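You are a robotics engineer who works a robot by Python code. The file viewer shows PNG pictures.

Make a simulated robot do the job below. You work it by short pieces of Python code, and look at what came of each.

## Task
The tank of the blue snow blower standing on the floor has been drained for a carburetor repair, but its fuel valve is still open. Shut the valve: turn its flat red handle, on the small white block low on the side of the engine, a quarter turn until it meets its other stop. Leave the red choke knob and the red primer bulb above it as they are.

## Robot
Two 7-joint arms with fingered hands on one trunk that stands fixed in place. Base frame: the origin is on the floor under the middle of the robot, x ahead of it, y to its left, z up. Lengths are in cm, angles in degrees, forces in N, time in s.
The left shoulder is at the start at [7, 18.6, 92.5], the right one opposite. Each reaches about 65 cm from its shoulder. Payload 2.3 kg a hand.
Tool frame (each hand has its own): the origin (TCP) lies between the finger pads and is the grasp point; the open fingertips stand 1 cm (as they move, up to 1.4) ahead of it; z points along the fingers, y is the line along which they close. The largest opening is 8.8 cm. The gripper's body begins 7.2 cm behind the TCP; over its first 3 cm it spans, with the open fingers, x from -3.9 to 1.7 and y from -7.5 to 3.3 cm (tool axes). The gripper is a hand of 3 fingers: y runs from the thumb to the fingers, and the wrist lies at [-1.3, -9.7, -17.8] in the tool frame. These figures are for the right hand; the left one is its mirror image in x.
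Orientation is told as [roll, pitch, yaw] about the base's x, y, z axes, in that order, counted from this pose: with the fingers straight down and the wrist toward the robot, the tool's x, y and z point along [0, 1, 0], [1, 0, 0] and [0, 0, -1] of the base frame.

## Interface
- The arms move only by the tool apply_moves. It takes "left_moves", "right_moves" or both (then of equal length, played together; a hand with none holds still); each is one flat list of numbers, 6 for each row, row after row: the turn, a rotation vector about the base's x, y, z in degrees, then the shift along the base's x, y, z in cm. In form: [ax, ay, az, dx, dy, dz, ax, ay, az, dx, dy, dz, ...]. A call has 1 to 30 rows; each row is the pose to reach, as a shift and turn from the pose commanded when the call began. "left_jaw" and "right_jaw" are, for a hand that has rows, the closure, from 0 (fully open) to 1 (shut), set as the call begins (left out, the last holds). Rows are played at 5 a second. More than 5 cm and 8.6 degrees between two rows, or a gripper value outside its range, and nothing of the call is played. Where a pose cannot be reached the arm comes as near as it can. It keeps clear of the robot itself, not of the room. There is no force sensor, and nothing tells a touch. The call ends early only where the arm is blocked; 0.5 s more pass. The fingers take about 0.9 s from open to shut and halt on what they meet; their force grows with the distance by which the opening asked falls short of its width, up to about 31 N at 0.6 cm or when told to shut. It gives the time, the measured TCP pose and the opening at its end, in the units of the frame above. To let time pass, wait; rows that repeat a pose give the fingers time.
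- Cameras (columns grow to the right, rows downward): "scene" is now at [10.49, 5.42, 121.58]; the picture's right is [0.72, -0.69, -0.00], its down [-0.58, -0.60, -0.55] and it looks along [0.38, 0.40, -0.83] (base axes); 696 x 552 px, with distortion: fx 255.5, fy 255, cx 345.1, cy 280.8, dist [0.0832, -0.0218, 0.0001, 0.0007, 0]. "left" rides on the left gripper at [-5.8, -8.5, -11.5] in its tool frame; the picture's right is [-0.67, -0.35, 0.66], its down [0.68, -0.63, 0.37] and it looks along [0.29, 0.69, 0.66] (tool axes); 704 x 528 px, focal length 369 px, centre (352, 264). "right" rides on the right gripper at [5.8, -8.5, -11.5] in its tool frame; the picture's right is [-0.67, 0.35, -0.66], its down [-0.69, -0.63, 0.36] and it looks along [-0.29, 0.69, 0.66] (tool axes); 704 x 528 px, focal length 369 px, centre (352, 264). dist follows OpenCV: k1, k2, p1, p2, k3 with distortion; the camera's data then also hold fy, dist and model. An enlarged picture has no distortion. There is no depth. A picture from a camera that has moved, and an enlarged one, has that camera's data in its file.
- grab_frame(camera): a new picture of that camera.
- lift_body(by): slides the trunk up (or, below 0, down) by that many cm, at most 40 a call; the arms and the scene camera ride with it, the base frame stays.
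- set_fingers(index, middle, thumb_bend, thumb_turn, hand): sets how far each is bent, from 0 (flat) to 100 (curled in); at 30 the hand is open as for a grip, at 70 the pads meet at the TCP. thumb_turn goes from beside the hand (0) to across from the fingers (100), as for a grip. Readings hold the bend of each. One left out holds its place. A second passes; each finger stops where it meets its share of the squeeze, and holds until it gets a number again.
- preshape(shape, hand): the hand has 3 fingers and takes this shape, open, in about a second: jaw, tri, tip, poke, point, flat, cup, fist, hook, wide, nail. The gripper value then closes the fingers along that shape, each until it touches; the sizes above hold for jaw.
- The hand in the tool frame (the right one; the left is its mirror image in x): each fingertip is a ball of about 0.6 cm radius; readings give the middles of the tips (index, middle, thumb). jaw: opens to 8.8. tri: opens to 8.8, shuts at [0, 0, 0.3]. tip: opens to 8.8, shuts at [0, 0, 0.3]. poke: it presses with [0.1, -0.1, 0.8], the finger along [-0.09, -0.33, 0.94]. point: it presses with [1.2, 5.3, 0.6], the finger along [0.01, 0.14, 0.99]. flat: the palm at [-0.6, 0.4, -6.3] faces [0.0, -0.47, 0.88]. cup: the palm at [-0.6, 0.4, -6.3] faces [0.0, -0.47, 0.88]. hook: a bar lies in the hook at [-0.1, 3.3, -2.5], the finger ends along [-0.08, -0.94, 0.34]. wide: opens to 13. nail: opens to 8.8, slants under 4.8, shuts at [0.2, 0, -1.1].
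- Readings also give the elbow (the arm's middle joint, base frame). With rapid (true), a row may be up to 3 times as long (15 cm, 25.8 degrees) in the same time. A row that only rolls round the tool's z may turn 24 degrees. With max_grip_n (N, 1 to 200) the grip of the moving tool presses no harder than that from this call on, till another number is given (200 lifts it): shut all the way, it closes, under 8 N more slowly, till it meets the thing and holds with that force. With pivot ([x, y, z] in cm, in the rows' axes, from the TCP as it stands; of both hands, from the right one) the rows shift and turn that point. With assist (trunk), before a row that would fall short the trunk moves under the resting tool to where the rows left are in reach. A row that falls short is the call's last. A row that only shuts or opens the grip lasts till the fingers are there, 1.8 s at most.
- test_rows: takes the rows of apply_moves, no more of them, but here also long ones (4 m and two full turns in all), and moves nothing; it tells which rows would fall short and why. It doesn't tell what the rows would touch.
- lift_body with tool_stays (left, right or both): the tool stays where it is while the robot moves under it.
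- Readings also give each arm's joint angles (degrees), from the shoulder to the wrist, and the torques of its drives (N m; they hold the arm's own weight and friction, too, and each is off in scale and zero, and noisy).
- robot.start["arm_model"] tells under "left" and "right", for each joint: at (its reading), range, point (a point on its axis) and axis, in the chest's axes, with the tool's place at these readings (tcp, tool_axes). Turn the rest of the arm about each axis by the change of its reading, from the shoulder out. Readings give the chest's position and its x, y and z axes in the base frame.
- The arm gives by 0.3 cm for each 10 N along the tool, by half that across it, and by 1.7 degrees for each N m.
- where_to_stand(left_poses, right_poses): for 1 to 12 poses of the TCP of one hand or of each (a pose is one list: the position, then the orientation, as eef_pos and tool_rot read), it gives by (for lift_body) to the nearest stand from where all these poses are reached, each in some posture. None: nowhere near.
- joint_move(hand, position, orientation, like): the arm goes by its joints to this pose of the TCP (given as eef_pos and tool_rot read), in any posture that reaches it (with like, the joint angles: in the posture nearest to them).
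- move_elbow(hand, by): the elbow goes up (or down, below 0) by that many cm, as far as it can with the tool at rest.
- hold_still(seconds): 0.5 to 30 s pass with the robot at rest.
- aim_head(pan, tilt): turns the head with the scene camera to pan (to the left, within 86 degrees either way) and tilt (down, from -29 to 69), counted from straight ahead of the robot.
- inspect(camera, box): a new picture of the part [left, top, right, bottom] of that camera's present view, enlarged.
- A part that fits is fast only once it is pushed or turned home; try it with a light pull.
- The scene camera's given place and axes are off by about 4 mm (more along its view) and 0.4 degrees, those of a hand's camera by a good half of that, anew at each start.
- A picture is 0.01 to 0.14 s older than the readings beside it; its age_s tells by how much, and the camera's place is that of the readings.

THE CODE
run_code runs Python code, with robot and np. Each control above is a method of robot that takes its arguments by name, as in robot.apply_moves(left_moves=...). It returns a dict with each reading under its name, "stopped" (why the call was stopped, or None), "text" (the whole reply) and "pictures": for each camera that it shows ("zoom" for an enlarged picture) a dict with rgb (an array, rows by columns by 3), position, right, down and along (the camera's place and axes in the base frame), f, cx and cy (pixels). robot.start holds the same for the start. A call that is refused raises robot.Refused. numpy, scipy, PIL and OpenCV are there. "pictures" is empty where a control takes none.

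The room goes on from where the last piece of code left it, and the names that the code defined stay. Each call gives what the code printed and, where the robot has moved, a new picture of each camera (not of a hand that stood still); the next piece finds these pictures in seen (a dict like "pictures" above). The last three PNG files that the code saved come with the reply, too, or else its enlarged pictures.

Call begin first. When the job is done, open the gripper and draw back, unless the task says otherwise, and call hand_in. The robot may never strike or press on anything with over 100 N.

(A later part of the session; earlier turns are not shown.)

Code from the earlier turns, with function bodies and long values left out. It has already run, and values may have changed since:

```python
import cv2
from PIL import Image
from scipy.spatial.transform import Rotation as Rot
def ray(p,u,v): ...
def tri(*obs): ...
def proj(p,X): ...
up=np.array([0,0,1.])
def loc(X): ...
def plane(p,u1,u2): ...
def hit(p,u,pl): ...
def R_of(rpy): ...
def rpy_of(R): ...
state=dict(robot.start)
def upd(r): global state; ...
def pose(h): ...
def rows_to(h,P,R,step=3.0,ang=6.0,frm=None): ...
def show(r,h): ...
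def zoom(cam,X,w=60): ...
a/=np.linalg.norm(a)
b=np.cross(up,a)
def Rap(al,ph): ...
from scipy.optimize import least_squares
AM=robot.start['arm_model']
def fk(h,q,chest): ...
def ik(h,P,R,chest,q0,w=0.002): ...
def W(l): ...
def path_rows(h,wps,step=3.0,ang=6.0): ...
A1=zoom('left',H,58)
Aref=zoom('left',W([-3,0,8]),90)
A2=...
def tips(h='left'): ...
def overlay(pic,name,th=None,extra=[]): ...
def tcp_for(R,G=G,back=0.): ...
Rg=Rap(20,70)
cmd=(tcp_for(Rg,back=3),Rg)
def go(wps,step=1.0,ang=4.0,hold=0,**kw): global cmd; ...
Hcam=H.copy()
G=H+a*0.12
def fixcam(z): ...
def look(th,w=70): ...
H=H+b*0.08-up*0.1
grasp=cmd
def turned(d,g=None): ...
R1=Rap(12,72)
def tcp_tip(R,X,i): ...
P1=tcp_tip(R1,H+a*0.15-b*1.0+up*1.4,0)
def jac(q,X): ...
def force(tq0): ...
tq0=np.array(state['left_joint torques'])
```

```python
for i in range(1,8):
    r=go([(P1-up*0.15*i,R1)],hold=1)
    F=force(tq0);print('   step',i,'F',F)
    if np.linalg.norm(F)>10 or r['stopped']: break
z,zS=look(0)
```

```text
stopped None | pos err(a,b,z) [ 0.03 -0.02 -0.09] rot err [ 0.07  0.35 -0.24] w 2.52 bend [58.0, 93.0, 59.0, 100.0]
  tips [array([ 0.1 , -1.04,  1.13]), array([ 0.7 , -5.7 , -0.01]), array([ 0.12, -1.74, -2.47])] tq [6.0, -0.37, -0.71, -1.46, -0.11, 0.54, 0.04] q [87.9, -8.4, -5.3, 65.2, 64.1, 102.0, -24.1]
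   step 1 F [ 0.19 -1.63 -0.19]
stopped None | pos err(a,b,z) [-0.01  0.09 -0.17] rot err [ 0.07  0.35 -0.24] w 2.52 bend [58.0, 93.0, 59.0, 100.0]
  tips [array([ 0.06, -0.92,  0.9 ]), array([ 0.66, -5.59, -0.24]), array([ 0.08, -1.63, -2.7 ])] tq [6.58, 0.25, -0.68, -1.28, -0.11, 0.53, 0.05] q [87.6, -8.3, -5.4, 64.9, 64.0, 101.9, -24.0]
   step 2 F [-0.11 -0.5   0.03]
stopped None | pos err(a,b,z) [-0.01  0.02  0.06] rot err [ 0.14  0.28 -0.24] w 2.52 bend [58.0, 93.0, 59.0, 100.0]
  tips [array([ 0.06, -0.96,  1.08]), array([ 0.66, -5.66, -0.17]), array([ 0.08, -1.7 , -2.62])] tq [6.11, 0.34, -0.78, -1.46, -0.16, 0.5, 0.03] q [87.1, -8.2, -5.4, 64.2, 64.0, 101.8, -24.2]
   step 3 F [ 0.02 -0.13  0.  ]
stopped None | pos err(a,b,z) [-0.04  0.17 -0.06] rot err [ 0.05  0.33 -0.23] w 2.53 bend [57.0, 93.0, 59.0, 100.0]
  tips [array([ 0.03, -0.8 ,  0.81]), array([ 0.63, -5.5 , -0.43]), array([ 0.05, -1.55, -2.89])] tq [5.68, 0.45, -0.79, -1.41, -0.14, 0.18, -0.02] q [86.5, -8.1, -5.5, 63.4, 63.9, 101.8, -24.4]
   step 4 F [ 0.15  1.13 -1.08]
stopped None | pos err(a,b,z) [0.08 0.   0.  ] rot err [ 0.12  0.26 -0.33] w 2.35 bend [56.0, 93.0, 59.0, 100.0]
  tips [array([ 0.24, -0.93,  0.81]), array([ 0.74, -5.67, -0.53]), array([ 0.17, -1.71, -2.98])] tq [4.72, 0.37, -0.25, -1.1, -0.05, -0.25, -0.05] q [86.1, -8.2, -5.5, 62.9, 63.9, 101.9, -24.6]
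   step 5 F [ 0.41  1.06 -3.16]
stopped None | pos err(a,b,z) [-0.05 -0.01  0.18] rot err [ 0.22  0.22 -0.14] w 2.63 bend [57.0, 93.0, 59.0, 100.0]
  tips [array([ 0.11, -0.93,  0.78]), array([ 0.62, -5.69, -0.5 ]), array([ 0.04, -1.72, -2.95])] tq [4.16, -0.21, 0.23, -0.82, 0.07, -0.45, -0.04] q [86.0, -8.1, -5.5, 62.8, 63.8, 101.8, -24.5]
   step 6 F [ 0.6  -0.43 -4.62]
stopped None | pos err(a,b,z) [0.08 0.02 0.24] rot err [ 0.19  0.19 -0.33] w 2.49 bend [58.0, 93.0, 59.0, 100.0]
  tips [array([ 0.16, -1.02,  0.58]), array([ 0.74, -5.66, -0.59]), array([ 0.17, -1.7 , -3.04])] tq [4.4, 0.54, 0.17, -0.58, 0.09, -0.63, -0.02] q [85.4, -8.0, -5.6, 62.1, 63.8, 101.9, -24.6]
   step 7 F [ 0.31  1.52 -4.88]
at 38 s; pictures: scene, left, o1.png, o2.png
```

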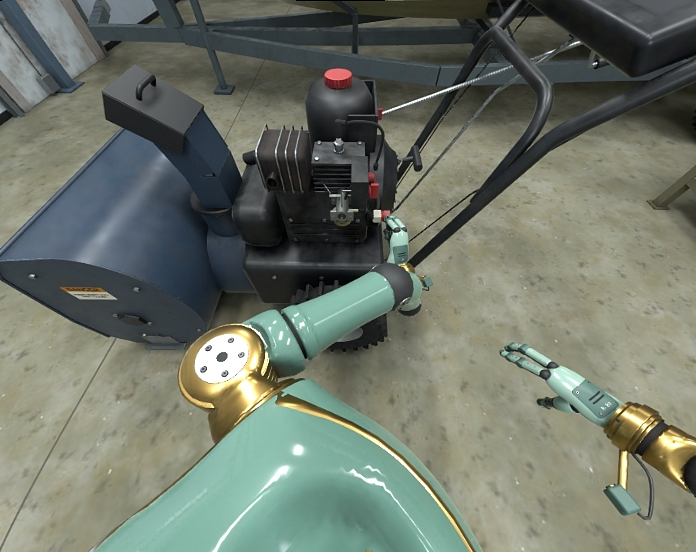

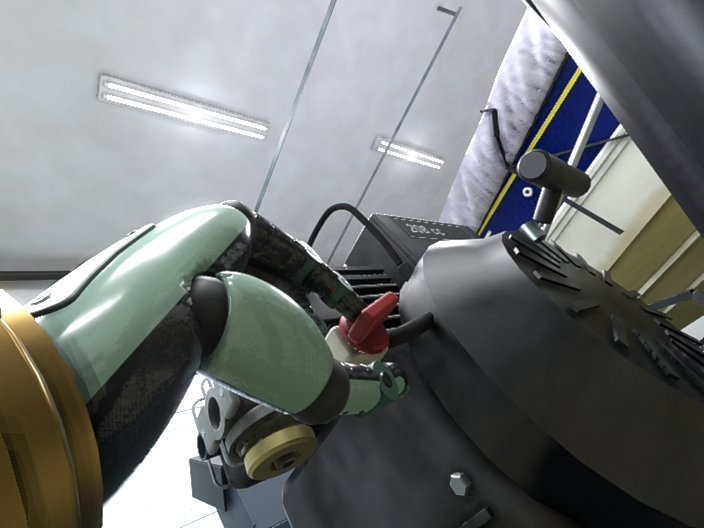

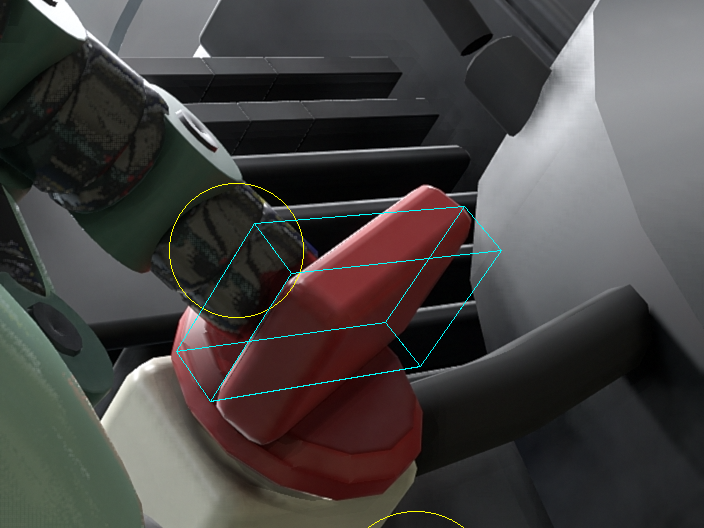

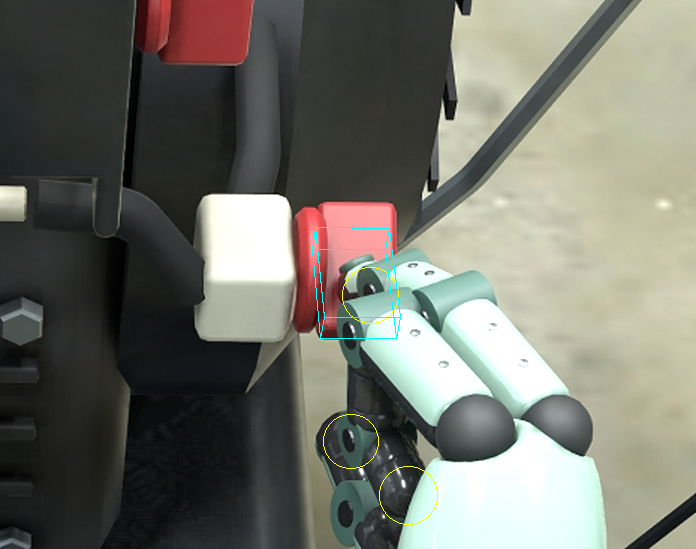

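```python
tip0=np.array(state['left_fingertips'][0]); off=P1-(H+a*0.15-b*1.0+up*1.4)
def arc(th,r_=1.0,h=0.7):
    t=np.radians(th)
    return H+a*0.15+b*(-r_*np.cos(t)-h*np.sin(t))+up*(-r_*np.sin(t)+h*np.cos(t))+off
for th,r_ in ((30,0.85),(38,0.9),(47,0.95),(56,1.0),(65,1.0)):
    r=go([(arc(th,r_),R1)],hold=1)
    F=force(tq0);print('   th',th,'F',F)
    if np.linalg.norm(F)>10 or r['stopped']: break
z,zS=look(-th)
```

```text
stopped None | pos err(a,b,z) [-0.02 -0.05  0.18] rot err [ 0.12  0.26 -0.03] w 2.46 bend [59.0, 93.0, 59.0, 100.0]
  tips [array([ 0.06, -1.17,  0.35]), array([ 0.66, -5.81, -0.82]), array([ 0.07, -1.85, -3.27])] tq [3.99, -0.06, 0.15, -0.69, 0.09, -0.68, -0.04] q [84.9, -8.0, -5.6, 61.5, 63.8, 101.9, -24.8]
   th 30 F [ 0.64  0.7  -5.29]
stopped None | pos err(a,b,z) [ 0.13 -0.03  0.08] rot err [ 0.31  0.16 -0.04] w 2.39 bend [57.0, 93.0, 59.0, 100.0]
  tips [array([ 0.27, -1.03,  0.14]), array([ 0.81, -5.84, -1.12]), array([ 0.17, -1.97, -3.63])] tq [3.66, 0.02, 0.46, -0.63, 0.16, -0.87, -0.01] q [84.3, -8.1, -5.6, 60.9, 63.8, 102.0, -24.9]
   th 38 F [ 0.64  0.83 -6.14]
stopped None | pos err(a,b,z) [ 0.12 -0.13  0.31] rot err [ 0.36  0.07 -0.14] w 2.47 bend [57.0, 93.0, 59.0, 100.0]
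  tips [array([ 0.13, -1.32,  0.09]), array([ 0.8 , -5.97, -1.11]), array([ 0.16, -2.09, -3.61])] tq [3.51, 0.05, 0.48, -0.76, 0.18, -1.0, -0.06] q [83.9, -8.2, -5.6, 60.3, 63.8, 102.1, -25.1]
   th 47 F [ 0.67  1.39 -6.49]
stopped None | pos err(a,b,z) [ 0.07 -0.19  0.19] rot err [ 0.53 -0.04 -0.24] w 2.48 bend [56.0, 93.0, 59.0, 100.0]
  tips [array([ 0.16, -1.22, -0.08]), array([ 0.74, -6.01, -1.46]), array([ 0.14, -2.13, -3.93])] tq [3.23, 0.91, 0.31, -0.5, 0.26, -1.63, -0.07] q [82.9, -8.1, -5.7, 59.2, 63.7, 102.2, -25.2]
   th 56 F [ 0.49  5.15 -7.97]
stopped None | pos err(a,b,z) [ 0.02  0.06 -0.39] rot err [ 0.08  0.49 -0.05] w 2.25 bend [65.0, 93.0, 59.0, 100.0]
  tips [array([ 0.22, -1.14, -1.54]), array([ 0.7 , -5.67, -2.16]), array([ 0.09, -1.82, -4.68])] tq [8.53, 0.88, -2.12, -2.15, -0.34, 1.18, 0.11] q [82.5, -8.1, -5.5, 59.0, 63.8, 101.9, -25.2]
   th 65 F [-0.63  2.04  4.2 ]
at 42 s; pictures: scene, left, o1.png, o2.png
```

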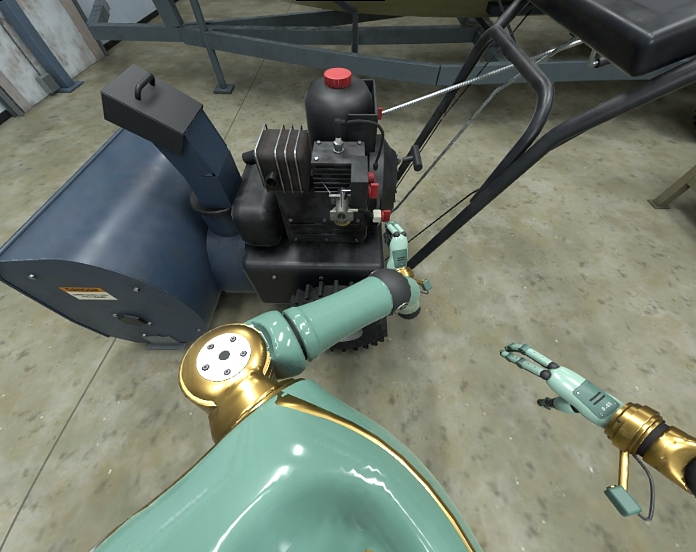

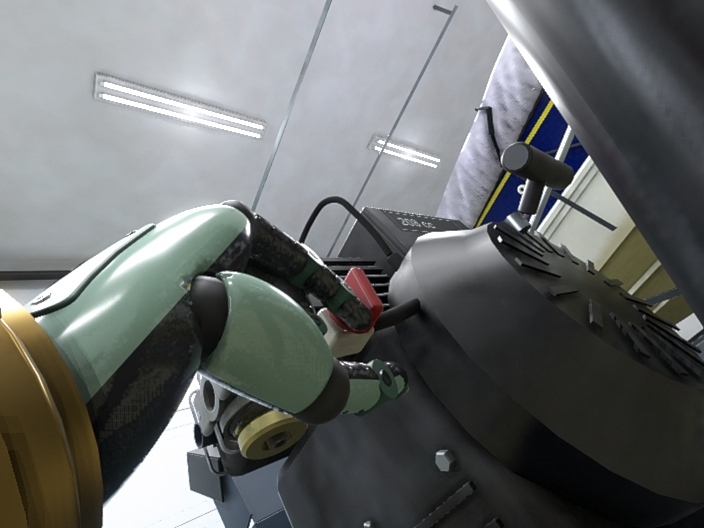

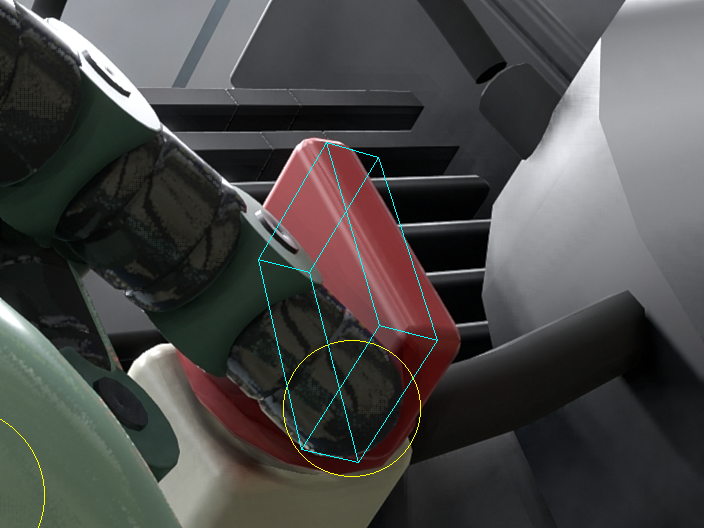

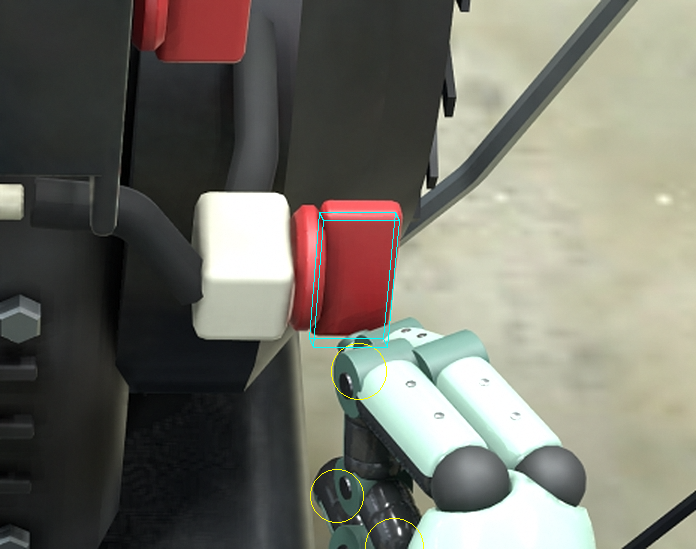

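```python
r=go([(cmd[0]-b*0.9,R1)],step=0.3,hold=3)
print(force(tq0))
z,zS=look(-73)
```

```text
stopped None | pos err(a,b,z) [ 0.03  0.06 -0.05] rot err [ 0.12  0.26 -0.33] w 2.57 bend [58.0, 93.0, 58.0, 100.0]
  tips [array([ 0.12, -1.87, -0.62]), array([ 0.69, -6.58, -1.84]), array([ 0.1 , -2.72, -4.34])] tq [6.26, 0.0, -0.7, -1.43, -0.13, 0.5, 0.03] q [83.5, -8.9, -4.9, 61.6, 64.4, 103.4, -24.0]
[ 0.09 -0.72 -0.18]
at 44 s; pictures: scene, left, o1.png, o2.png
```

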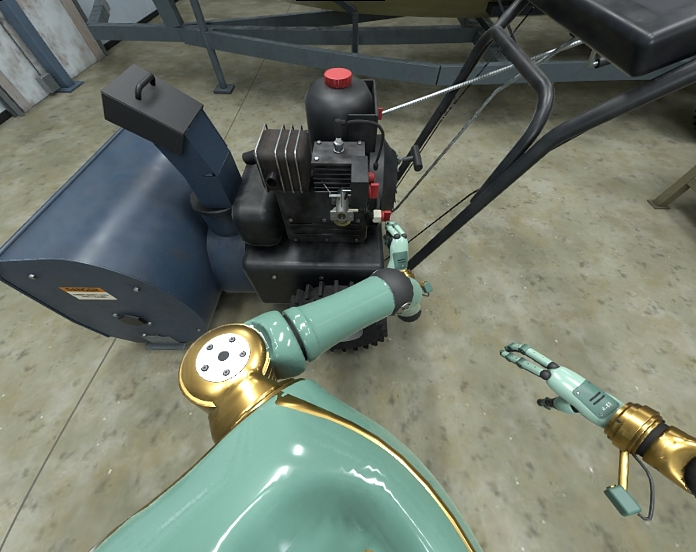

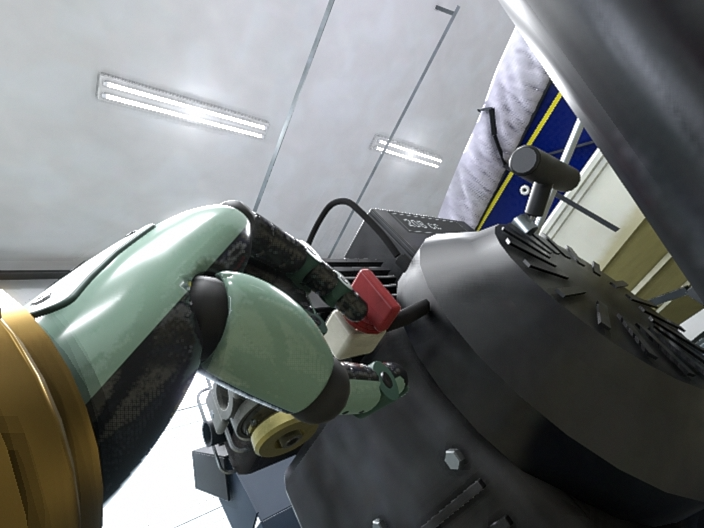

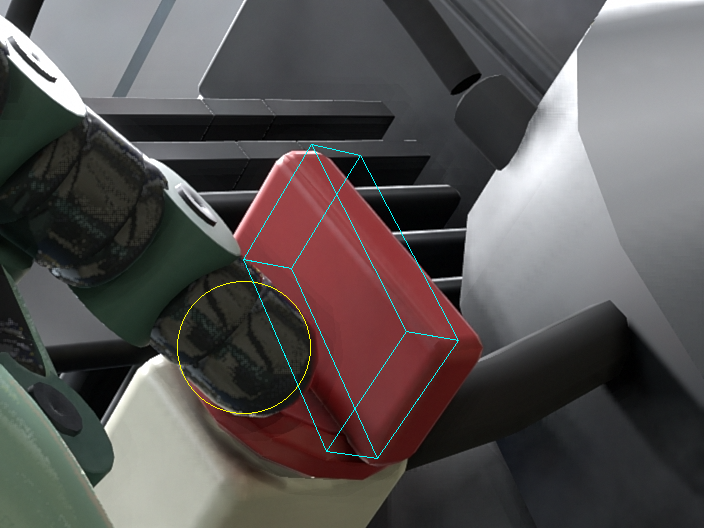

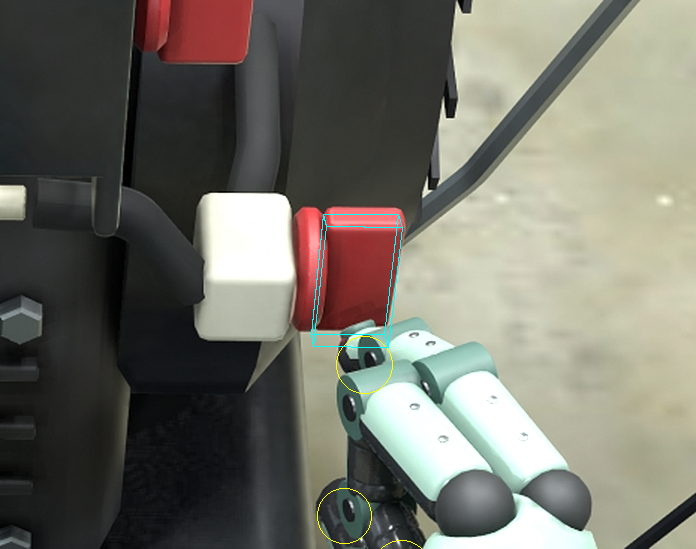

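```python
tq0=np.array(state['left_joint torques'])
base=cmd[0]-up*0.12
for i,d in enumerate([0.6,0.8,0.95,1.1,1.2,1.3,1.4,1.5,1.6]):
    r=go([(base+b*d,R1)],step=0.2,hold=2)
    F=force(tq0);print('   d',d,'F',F)
    if np.linalg.norm(F)>9.5 or r['stopped'] or state['left_bend'][0]>62: break
z,zS=look(-90)
```

```text
stopped None | pos err(a,b,z) [0.14 0.1  0.01] rot err [ 0.08  0.36 -0.14] w 2.57 bend [58.0, 93.0, 58.0, 100.0]
  tips [array([ 0.23, -1.23, -0.68]), array([ 0.81, -5.93, -1.89]), array([ 0.21, -2.08, -4.4 ])] tq [6.76, -0.02, -0.7, -1.22, -0.13, 0.53, 0.05] q [82.7, -8.1, -5.5, 59.4, 63.8, 102.2, -25.0]
   d 0.6 F [-0.03 -0.    0.16]
stopped None | pos err(a,b,z) [ 0.06  0.   -0.02] rot err [ 0.07  0.35 -0.24] w 2.56 bend [58.0, 93.0, 58.0, 100.0]
  tips [array([ 0.14, -1.21, -0.78]), array([ 0.73, -5.83, -1.92]), array([ 0.14, -1.97, -4.43])] tq [6.01, 0.51, -0.96, -1.56, -0.26, 0.2, -0.01] q [82.5, -8.0, -5.5, 58.8, 63.7, 102.0, -25.3]
   d 0.8 F [ 0.38  2.52 -0.32]
stopped None | pos err(a,b,z) [ 0.07 -0.11  0.  ] rot err [ 0.24  0.23 -0.24] w 2.57 bend [59.0, 93.0, 58.0, 100.0]
  tips [array([ 0.15, -1.18, -0.76]), array([ 0.74, -5.79, -1.91]), array([ 0.14, -1.93, -4.41])] tq [6.56, 1.26, -1.09, -1.45, -0.16, 0.06, 0.06] q [82.3, -7.9, -5.6, 58.4, 63.6, 101.9, -25.4]
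   d 0.95 F [-0.24  4.57 -0.24]
stopped None | pos err(a,b,z) [ 0.26 -0.16  0.08] rot err [ 0.31  0.16 -0.44] w 2.35 bend [59.0, 93.0, 59.0, 100.0]
  tips [array([ 0.36, -1.06, -0.81]), array([ 0.91, -5.69, -1.84]), array([ 0.33, -1.82, -4.33])] tq [6.43, 2.06, -1.28, -1.67, -0.1, -0.3, 0.02] q [82.1, -7.8, -5.7, 58.0, 63.5, 101.8, -25.5]
   d 1.1 F [-0.57  7.61 -0.75]
stopped None | pos err(a,b,z) [ 0.27 -0.25  0.1 ] rot err [ 0.38  0.09 -0.34] w 2.35 bend [59.0, 93.0, 59.0, 100.0]
  tips [array([ 0.37, -1.05, -0.79]), array([ 0.93, -5.69, -1.83]), array([ 0.34, -1.81, -4.31])] tq [6.78, 2.56, -1.83, -2.09, -0.18, -0.57, 0.02] q [81.9, -7.8, -5.8, 57.6, 63.4, 101.7, -25.7]
   d 1.2 F [-0.44 10.98 -0.51]
at 48 s; pictures: scene, left, o1.png, o2.png
```

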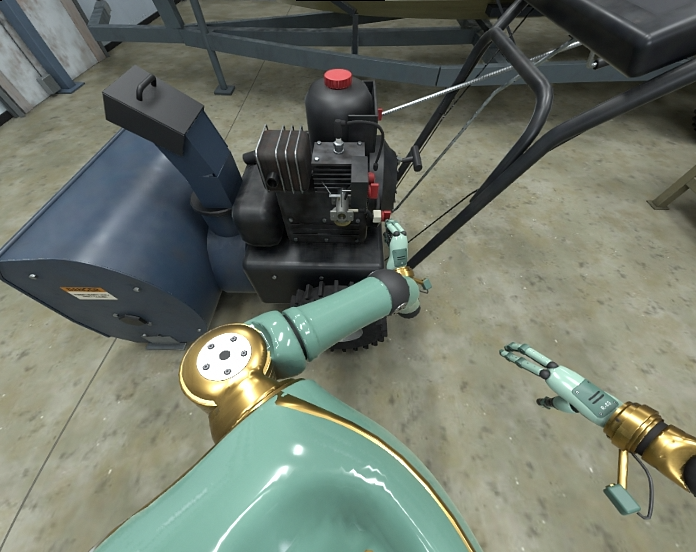

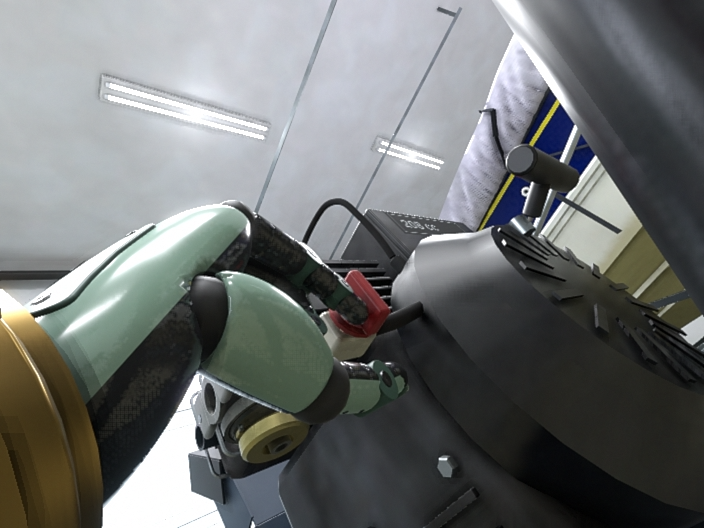

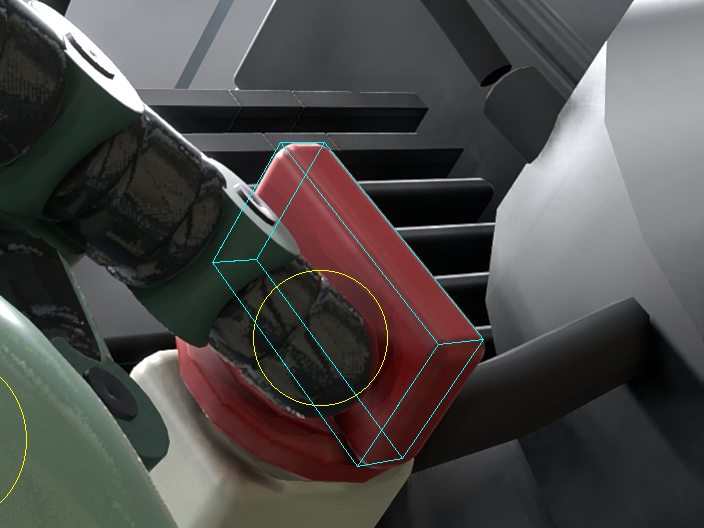

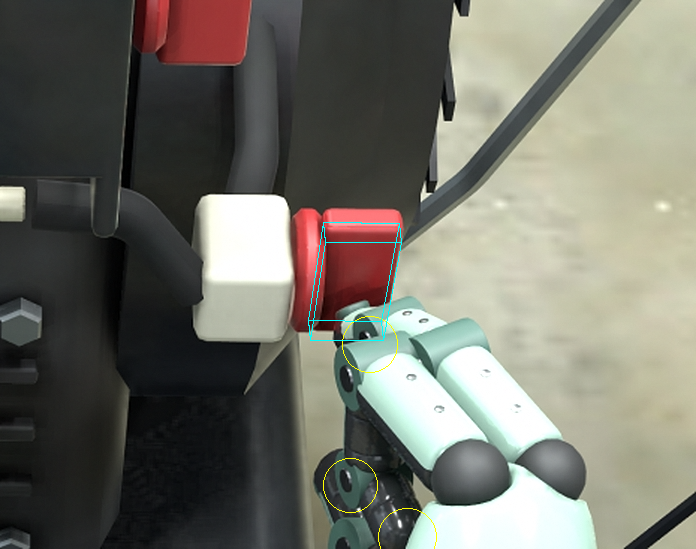

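```python
r=go([(cmd[0]-b*1.5,R1)],step=0.3,hold=1)
r=go([(cmd[0]-b*3.5+a*1.0+up*0.5,Rap(18,72))],step=1.0)
r=go([(np.array([45.73,26.02,57.03]),R_of([20.0,-39.8,45.5]))],step=1.2,ang=5,hold=2,left_jaw=0.0,max_grip_n=200)
A3=zoom('left',Hcam,70)
Hs=H;H=Hcam;overlay(A3,'o1.png',-90);H=Hs
B3=zoom('right',W([-1,0,4]),60);Image.fromarray(B3['rgb']).save('o2.png')
```

```text
stopped None | pos err(a,b,z) [-0.07  0.22 -0.08] rot err [ 0.03  0.45 -0.34] w 2.52 bend [58.0, 93.0, 59.0, 100.0]
  tips [array([ 0.08, -2.02, -0.73]), array([ 0.6 , -6.71, -1.97]), array([ 0.01, -2.86, -4.49])] tq [6.27, -0.35, -0.64, -1.66, -0.1, 0.55, 0.01] q [83.6, -9.0, -4.7, 62.5, 64.5, 104.0, -23.4]
stopped None | pos err(a,b,z) [-0.02  0.09  0.08] rot err [ 0.14 -0.01 -0.62] w 2.44 bend [58.0, 93.0, 59.0, 100.0]
  tips [array([ 1.12, -5.48, -0.14]), array([  1.62, -10.27,  -0.92]), array([ 1.06, -6.68, -3.8 ])] tq [5.65, 0.16, -0.51, -1.29, -0.05, 0.57, 0.0] q [92.4, -13.0, 1.5, 77.3, 68.3, 105.8, -20.9]
stopped None | pos err(a,b,z) [ 0.06  0.11 -0.01] rot err [-0.22 -0.22 -0.26] w 8.23 bend [30.0, 93.0, 35.0, 98.0]
  tips [array([ 1.03, -5.29,  6.99]), array([  1.66, -11.98,   6.96]), array([  1.03, -12.88,   0.76])] tq [5.94, 0.05, 0.6, -1.69, -0.18, 0.6, 0.01] q [130.3, -3.1, 19.9, 104.9, 77.5, 85.7, -43.9]
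at 53 s; pictures: scene, left, o1.png, o2.png
```

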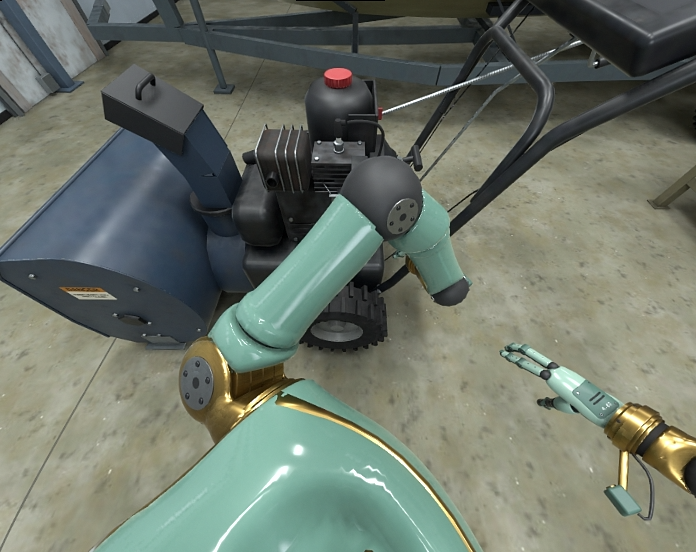

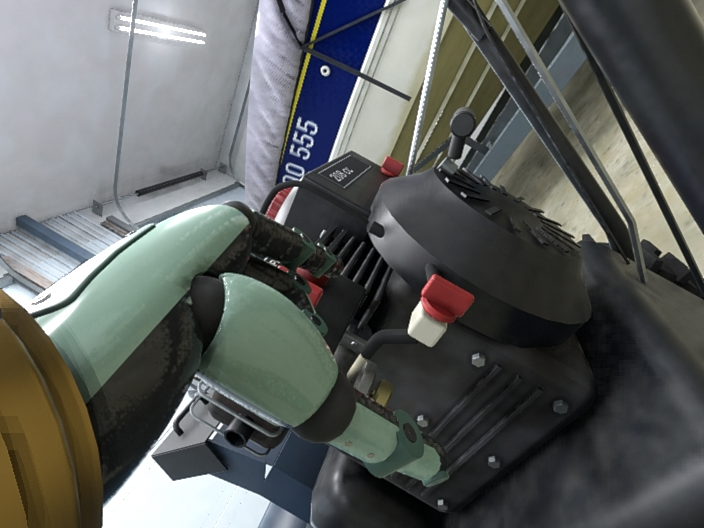

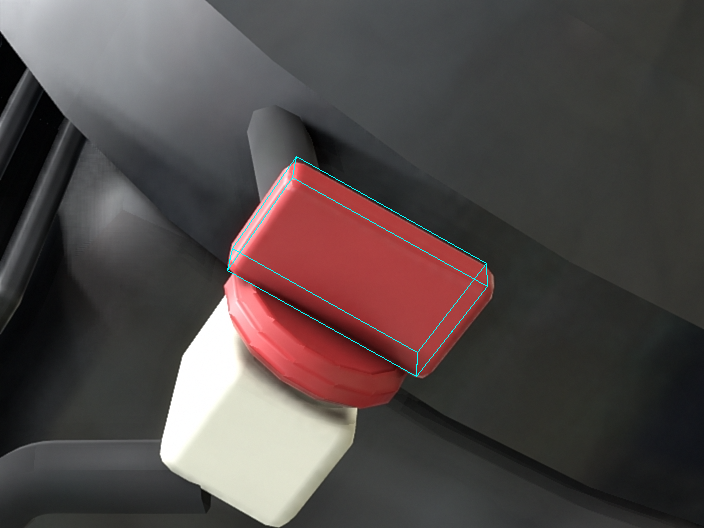

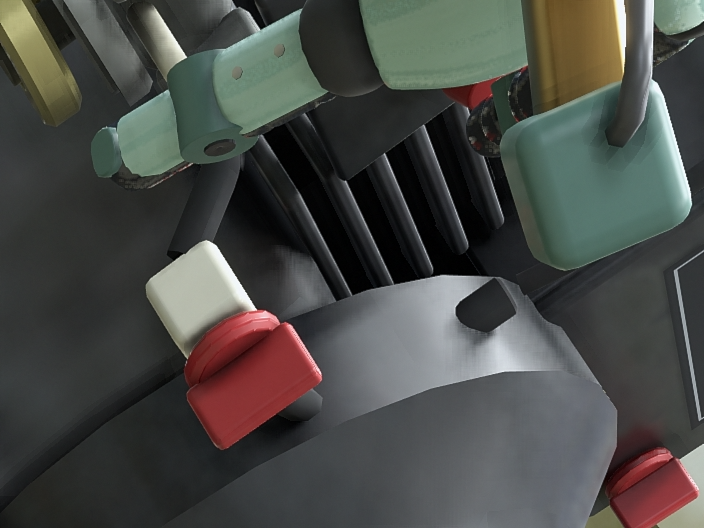

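```python
r=upd(robot.lift_body(by=10));show(r,'left')
cmd=pose('left')
r=go([(np.array([44.39,24.97,66.15]),R_of([20.3,-10.1,45.5]))],step=1.5,ang=5,hold=2)
r=upd(robot.preshape(shape='jaw',hand='left'))
Hs=H;H=np.array([51.35,33.45,53.0])
Aref2=zoom('left',W([-3,0,8]),90);A4=zoom('left',H,58);H=Hs
Image.fromarray(np.vstack([np.hstack([Aref['rgb'],Aref2['rgb']]),np.hstack([A1['rgb'],A4['rgb']])])).save('cmp.png')
rows=rows_to('left',np.array([44.39,24.97,66.15])-b*5+up*4,cmd[1],frm=cmd)
t=robot.test_rows(left_moves=rows);print(t['text'])
if 'every row is in reach' in t['text']:
    r=upd(robot.apply_moves(left_moves=rows,left_jaw=0.0));show(r,'left')
```

```text
stopped None t 54.6
  eef_pos [45.86, 26.0, 66.89]
  tool_rot [19.6, -40.0, 45.4]
  width 8.23
  joint angles [130.1, -4.0, 19.2, 104.7, 77.9, 85.1, -43.4]
  joint torques [5.84, 1.02, 0.37, -1.24, -0.17, 0.5, 0.01]
  elbow [25.78, 16.35, 91.83]
  bend [30.0, 93.0, 35.0, 98.0]
  fingertips [[-0.06, 4.85, 0.2], [0.79, -0.31, -4.01], [-0.02, -4.97, 0.14]]
  chest [0.4, -0.16, 78.6]
stopped None | pos err(a,b,z) [-0.13 -0.03  0.13] rot err [-0.28  0.14 -0.22] w 8.23 bend [30.0, 93.0, 35.0, 98.0]
  tips [array([ 0.65, -6.17, 13.93]), array([  1.29, -11.98,  17.23]), array([  0.61, -15.86,  12.33])] tq [5.21, -0.1, 1.08, -1.62, -0.34, 0.29, 0.07] q [136.8, 12.0, 27.2, 98.1, 93.5, 74.9, -76.8]
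every row is in reach
left fingertips at the last pose, as now bent (base frame): [[44.5, 24.7, 70.7], [43.5, 25.6, 71.1], [37.3, 17.9, 69.3]]
stopped None t 61.9
  eef_pos [40.6, 21.46, 70.14]
  tool_rot [20.3, -10.0, 45.4]
  width 7.98
  joint angles [146.2, 9.6, 33.7, 105.4, 101.4, 81.6, -75.4]
  joint torques [4.25, 0.33, 0.98, -1.98, -0.28, 0.3, -0.01]
  elbow [21.11, 21.11, 96.49]
  bend [30.0, 30.0, 35.0, 97.0]
  fingertips [[-0.48, 5.0, 0.19], [0.92, 5.04, 0.32], [-0.02, -4.97, 0.14]]
  chest [0.36, -0.13, 78.59]
at 62 s; pictures: scene, right, left, cmp.png
```

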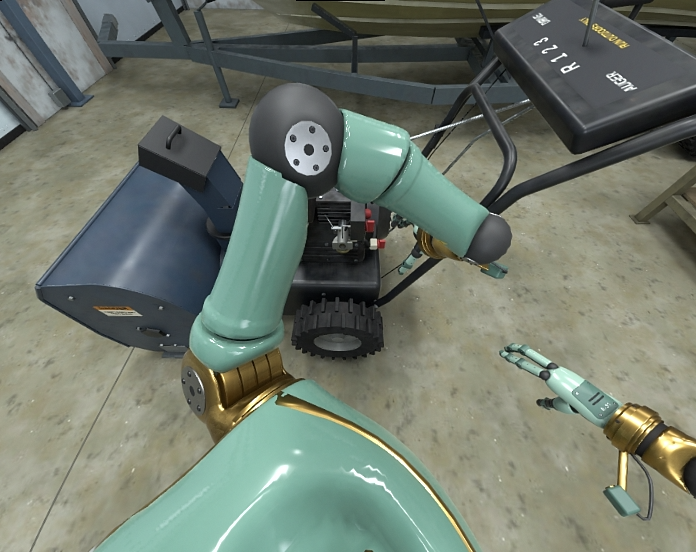

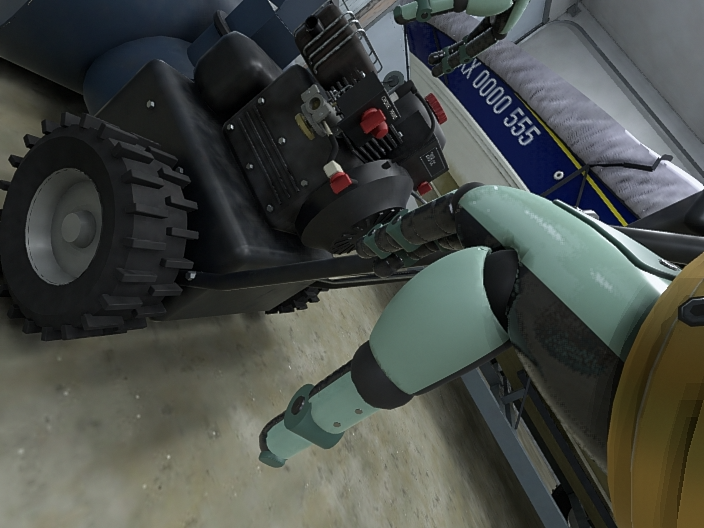

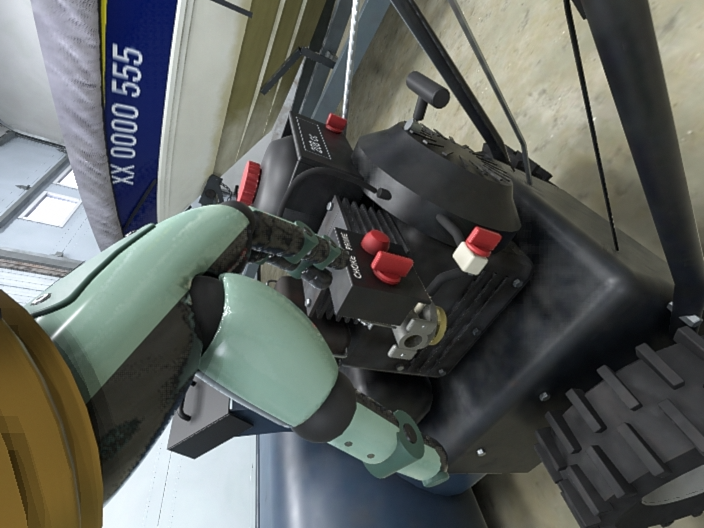

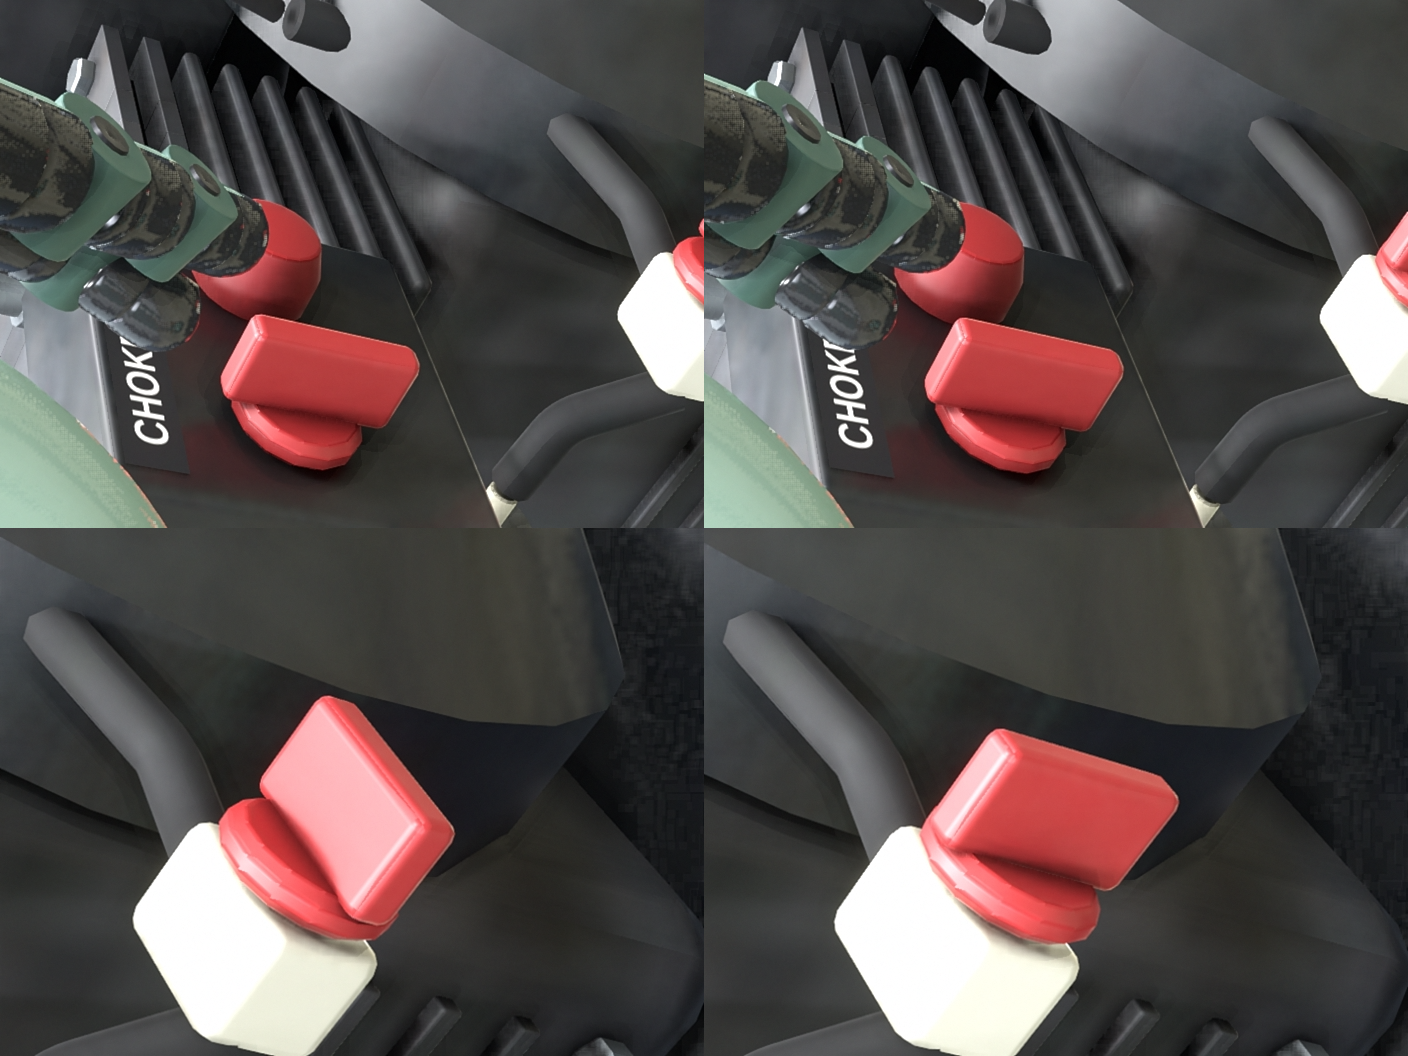

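```python
T,e1=tri((A3,292,181),(A4,297,215));B,e2=tri((A3,486,288),(A4,469,281))
d=loc(T)-loc(B);print(d,e1,e2,'angle from level',np.degrees(np.arctan2(d[2],d[1])))
```

```text
[-0.1   0.42  2.67] [0.01, 0.01] [0.09, 0.09] angle from level 80.9816695947188
at 62 s; pictures: none, as the robot has not moved
```

```python
from scipy.optimize import minimize
from scipy import ndimage as ndi
def redmask(p):
    im=cv2.GaussianBlur(p['rgb'],(0,0),1.0).astype(float);m=(im[...,0]-im[...,1]>45)&(im[...,0]>1.2*im[...,1])
    lab,n=ndi.label(m);s=ndi.sum(m,lab,range(1,n+1));return ndi.binary_fill_holes(lab==1+np.argmax(s))
from scipy.spatial import ConvexHull
from matplotlib.path import Path as MP
sph=np.array([[np.cos(t)*np.cos(f),np.sin(t)*np.cos(f),np.sin(f)] for t in np.linspace(0,2*np.pi,12,endpoint=False) for f in np.linspace(-1.57,1.57,7)])
sg=np.array([[i,j,k] for i in(-1,1) for j in(-1,1) for k in(-1,1)])
def pj(p,X):
    d=X-p['position'];zz=d@p['along'];return np.c_[p['cx']+p['f']*(d@p['right'])/zz,p['cy']+p['f']*(d@p['down'])/zz]
def sd(poly,pts):
    h=ConvexHull(poly);return (pts@h.equations[:,:2].T+h.equations[:,2]).max(1)
def cont(p):
    c=max(cv2.findContours(redmask(p).astype(np.uint8),cv2.RETR_EXTERNAL,cv2.CHAIN_APPROX_NONE)[0],key=len)[:,0,:].astype(float);return c[::3]+0.5
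views=[(A1,0),(A2,0),(A3,1),(A4,1)];cs=[cont(p) for p,_ in views]
def res(x):
    c=Hcam+x[:3];Q=Rot.from_euler('z',x[3],degrees=True).as_matrix();aa,bb=Q@a,Q@b
    hw,hl,ht,rr_,dr,dt=x[4:10];out=[]
    for i,((p,k),cc) in enumerate(zip(views,cs)):
        t=np.radians(x[10+k]);e1=bb*np.cos(t)+up*np.sin(t);e2=np.cross(aa,e1)
        M=np.array([aa,e1,e2]);box=((sg*(np.array([hw,hl,ht])-rr_))[:,None,:]+rr_*sph[None]).reshape(-1,3)@M+c
        an=np.linspace(0,2*np.pi,32,endpoint=False)
        disc=np.vstack([c+aa*s+dr*(np.outer(np.cos(an),bb)+np.outer(np.sin(an),up)) for s in(-hw,-hw-dt)])
        sh_=x[12+2*i:14+2*i]
        out.append(np.minimum(sd(pj(p,box)+sh_,cc),sd(pj(p,disc)+sh_,cc)))
    return np.r_[np.concatenate(out),x[12:]*0.5]
for th0 in (80,90):
    x0=np.r_[0,0,0,0,0.85,1.42,0.35,0.15,1.4,0.35,0,th0,np.zeros(8)]
    s=least_squares(res,x0,loss='soft_l1',f_scale=1.5,x_scale=np.r_[[.1]*3,2,[.1]*6,3,3,[3]*8])
    print(s.x,'median px',np.median(np.abs(s.fun)),'turn',s.x[11]-s.x[10])
```

```text
Traceback (most recent call last):
  File "code29", line 8, in <module>
    from matplotlib.path import Path as MP
ModuleNotFoundError: No module named 'matplotlib'
at 62 s; pictures: none, as the robot has not moved
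```

```python
sph=np.array([[np.cos(t)*np.cos(f),np.sin(t)*np.cos(f),np.sin(f)] for t in np.linspace(0,2*np.pi,12,endpoint=False) for f in np.linspace(-1.57,1.57,7)])
sg=np.array([[i,j,k] for i in(-1,1) for j in(-1,1) for k in(-1,1)])
def pj(p,X):
    d=X-p['position'];zz=d@p['along'];return np.c_[p['cx']+p['f']*(d@p['right'])/zz,p['cy']+p['f']*(d@p['down'])/zz]
def sd(poly,pts):
    h=ConvexHull(poly);return (pts@h.equations[:,:2].T+h.equations[:,2]).max(1)
def cont(p):
    c=max(cv2.findContours(redmask(p).astype(np.uint8),cv2.RETR_EXTERNAL,cv2.CHAIN_APPROX_NONE)[0],key=len)[:,0,:].astype(float);return c[::3]+0.5
views=[(A1,0),(A2,0),(A3,1),(A4,1)];cs=[cont(p) for p,_ in views]
def res(x):
    c=Hcam+x[:3];Q=Rot.from_euler('z',x[3],degrees=True).as_matrix();aa,bb=Q@a,Q@b
    hw,hl,ht,rr_,dr,dt=x[4:10];out=[]
    for i,((p,k),cc) in enumerate(zip(views,cs)):
        t=np.radians(x[10+k]);e1=bb*np.cos(t)+up*np.sin(t);e2=np.cross(aa,e1)
        M=np.array([aa,e1,e2]);box=((sg*(np.array([hw,hl,ht])-rr_))[:,None,:]+rr_*sph[None]).reshape(-1,3)@M+c
        an=np.linspace(0,2*np.pi,32,endpoint=False)
        disc=np.vstack([c+aa*s+dr*(np.outer(np.cos(an),bb)+np.outer(np.sin(an),up)) for s in(-hw,-hw-dt)])
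        sh_=x[12+2*i:14+2*i]
        out.append(np.minimum(sd(pj(p,box)+sh_,cc),sd(pj(p,disc)+sh_,cc)))
    return np.r_[np.concatenate(out),x[12:]*0.5]
for th0 in (80,90):
    x0=np.r_[0,0,0,0,0.85,1.42,0.35,0.15,1.4,0.35,0,th0,np.zeros(8)]
    s=least_squares(res,x0,loss='soft_l1',f_scale=1.5,x_scale=np.r_[[.1]*3,2,[.1]*6,3,3,[3]*8],max_nfev=60)
    print(s.x,'median px',np.median(np.abs(s.fun)),'turn',s.x[11]-s.x[10])
```

```text
[-0.01  0.17  0.11 -0.87  0.87  1.51  0.35  0.23  1.27  0.35  0.85 89.27 12.22  3.34 14.85 -4.71 13.76  5.14 10.69  5.67] median px 0.6334695440710902 turn 88.4233041737207
[-0.01  0.17  0.11 -0.87  0.87  1.51  0.35  0.23  1.27  0.35  0.85 89.27 12.22  3.34 14.85 -4.71 13.76  5.14 10.69  5.67] median px 0.6334665570603875 turn 88.42329642576794
at 62 s; pictures: none, as the robot has not moved
```

Request:
hand_in()

```text
Handed in.
```

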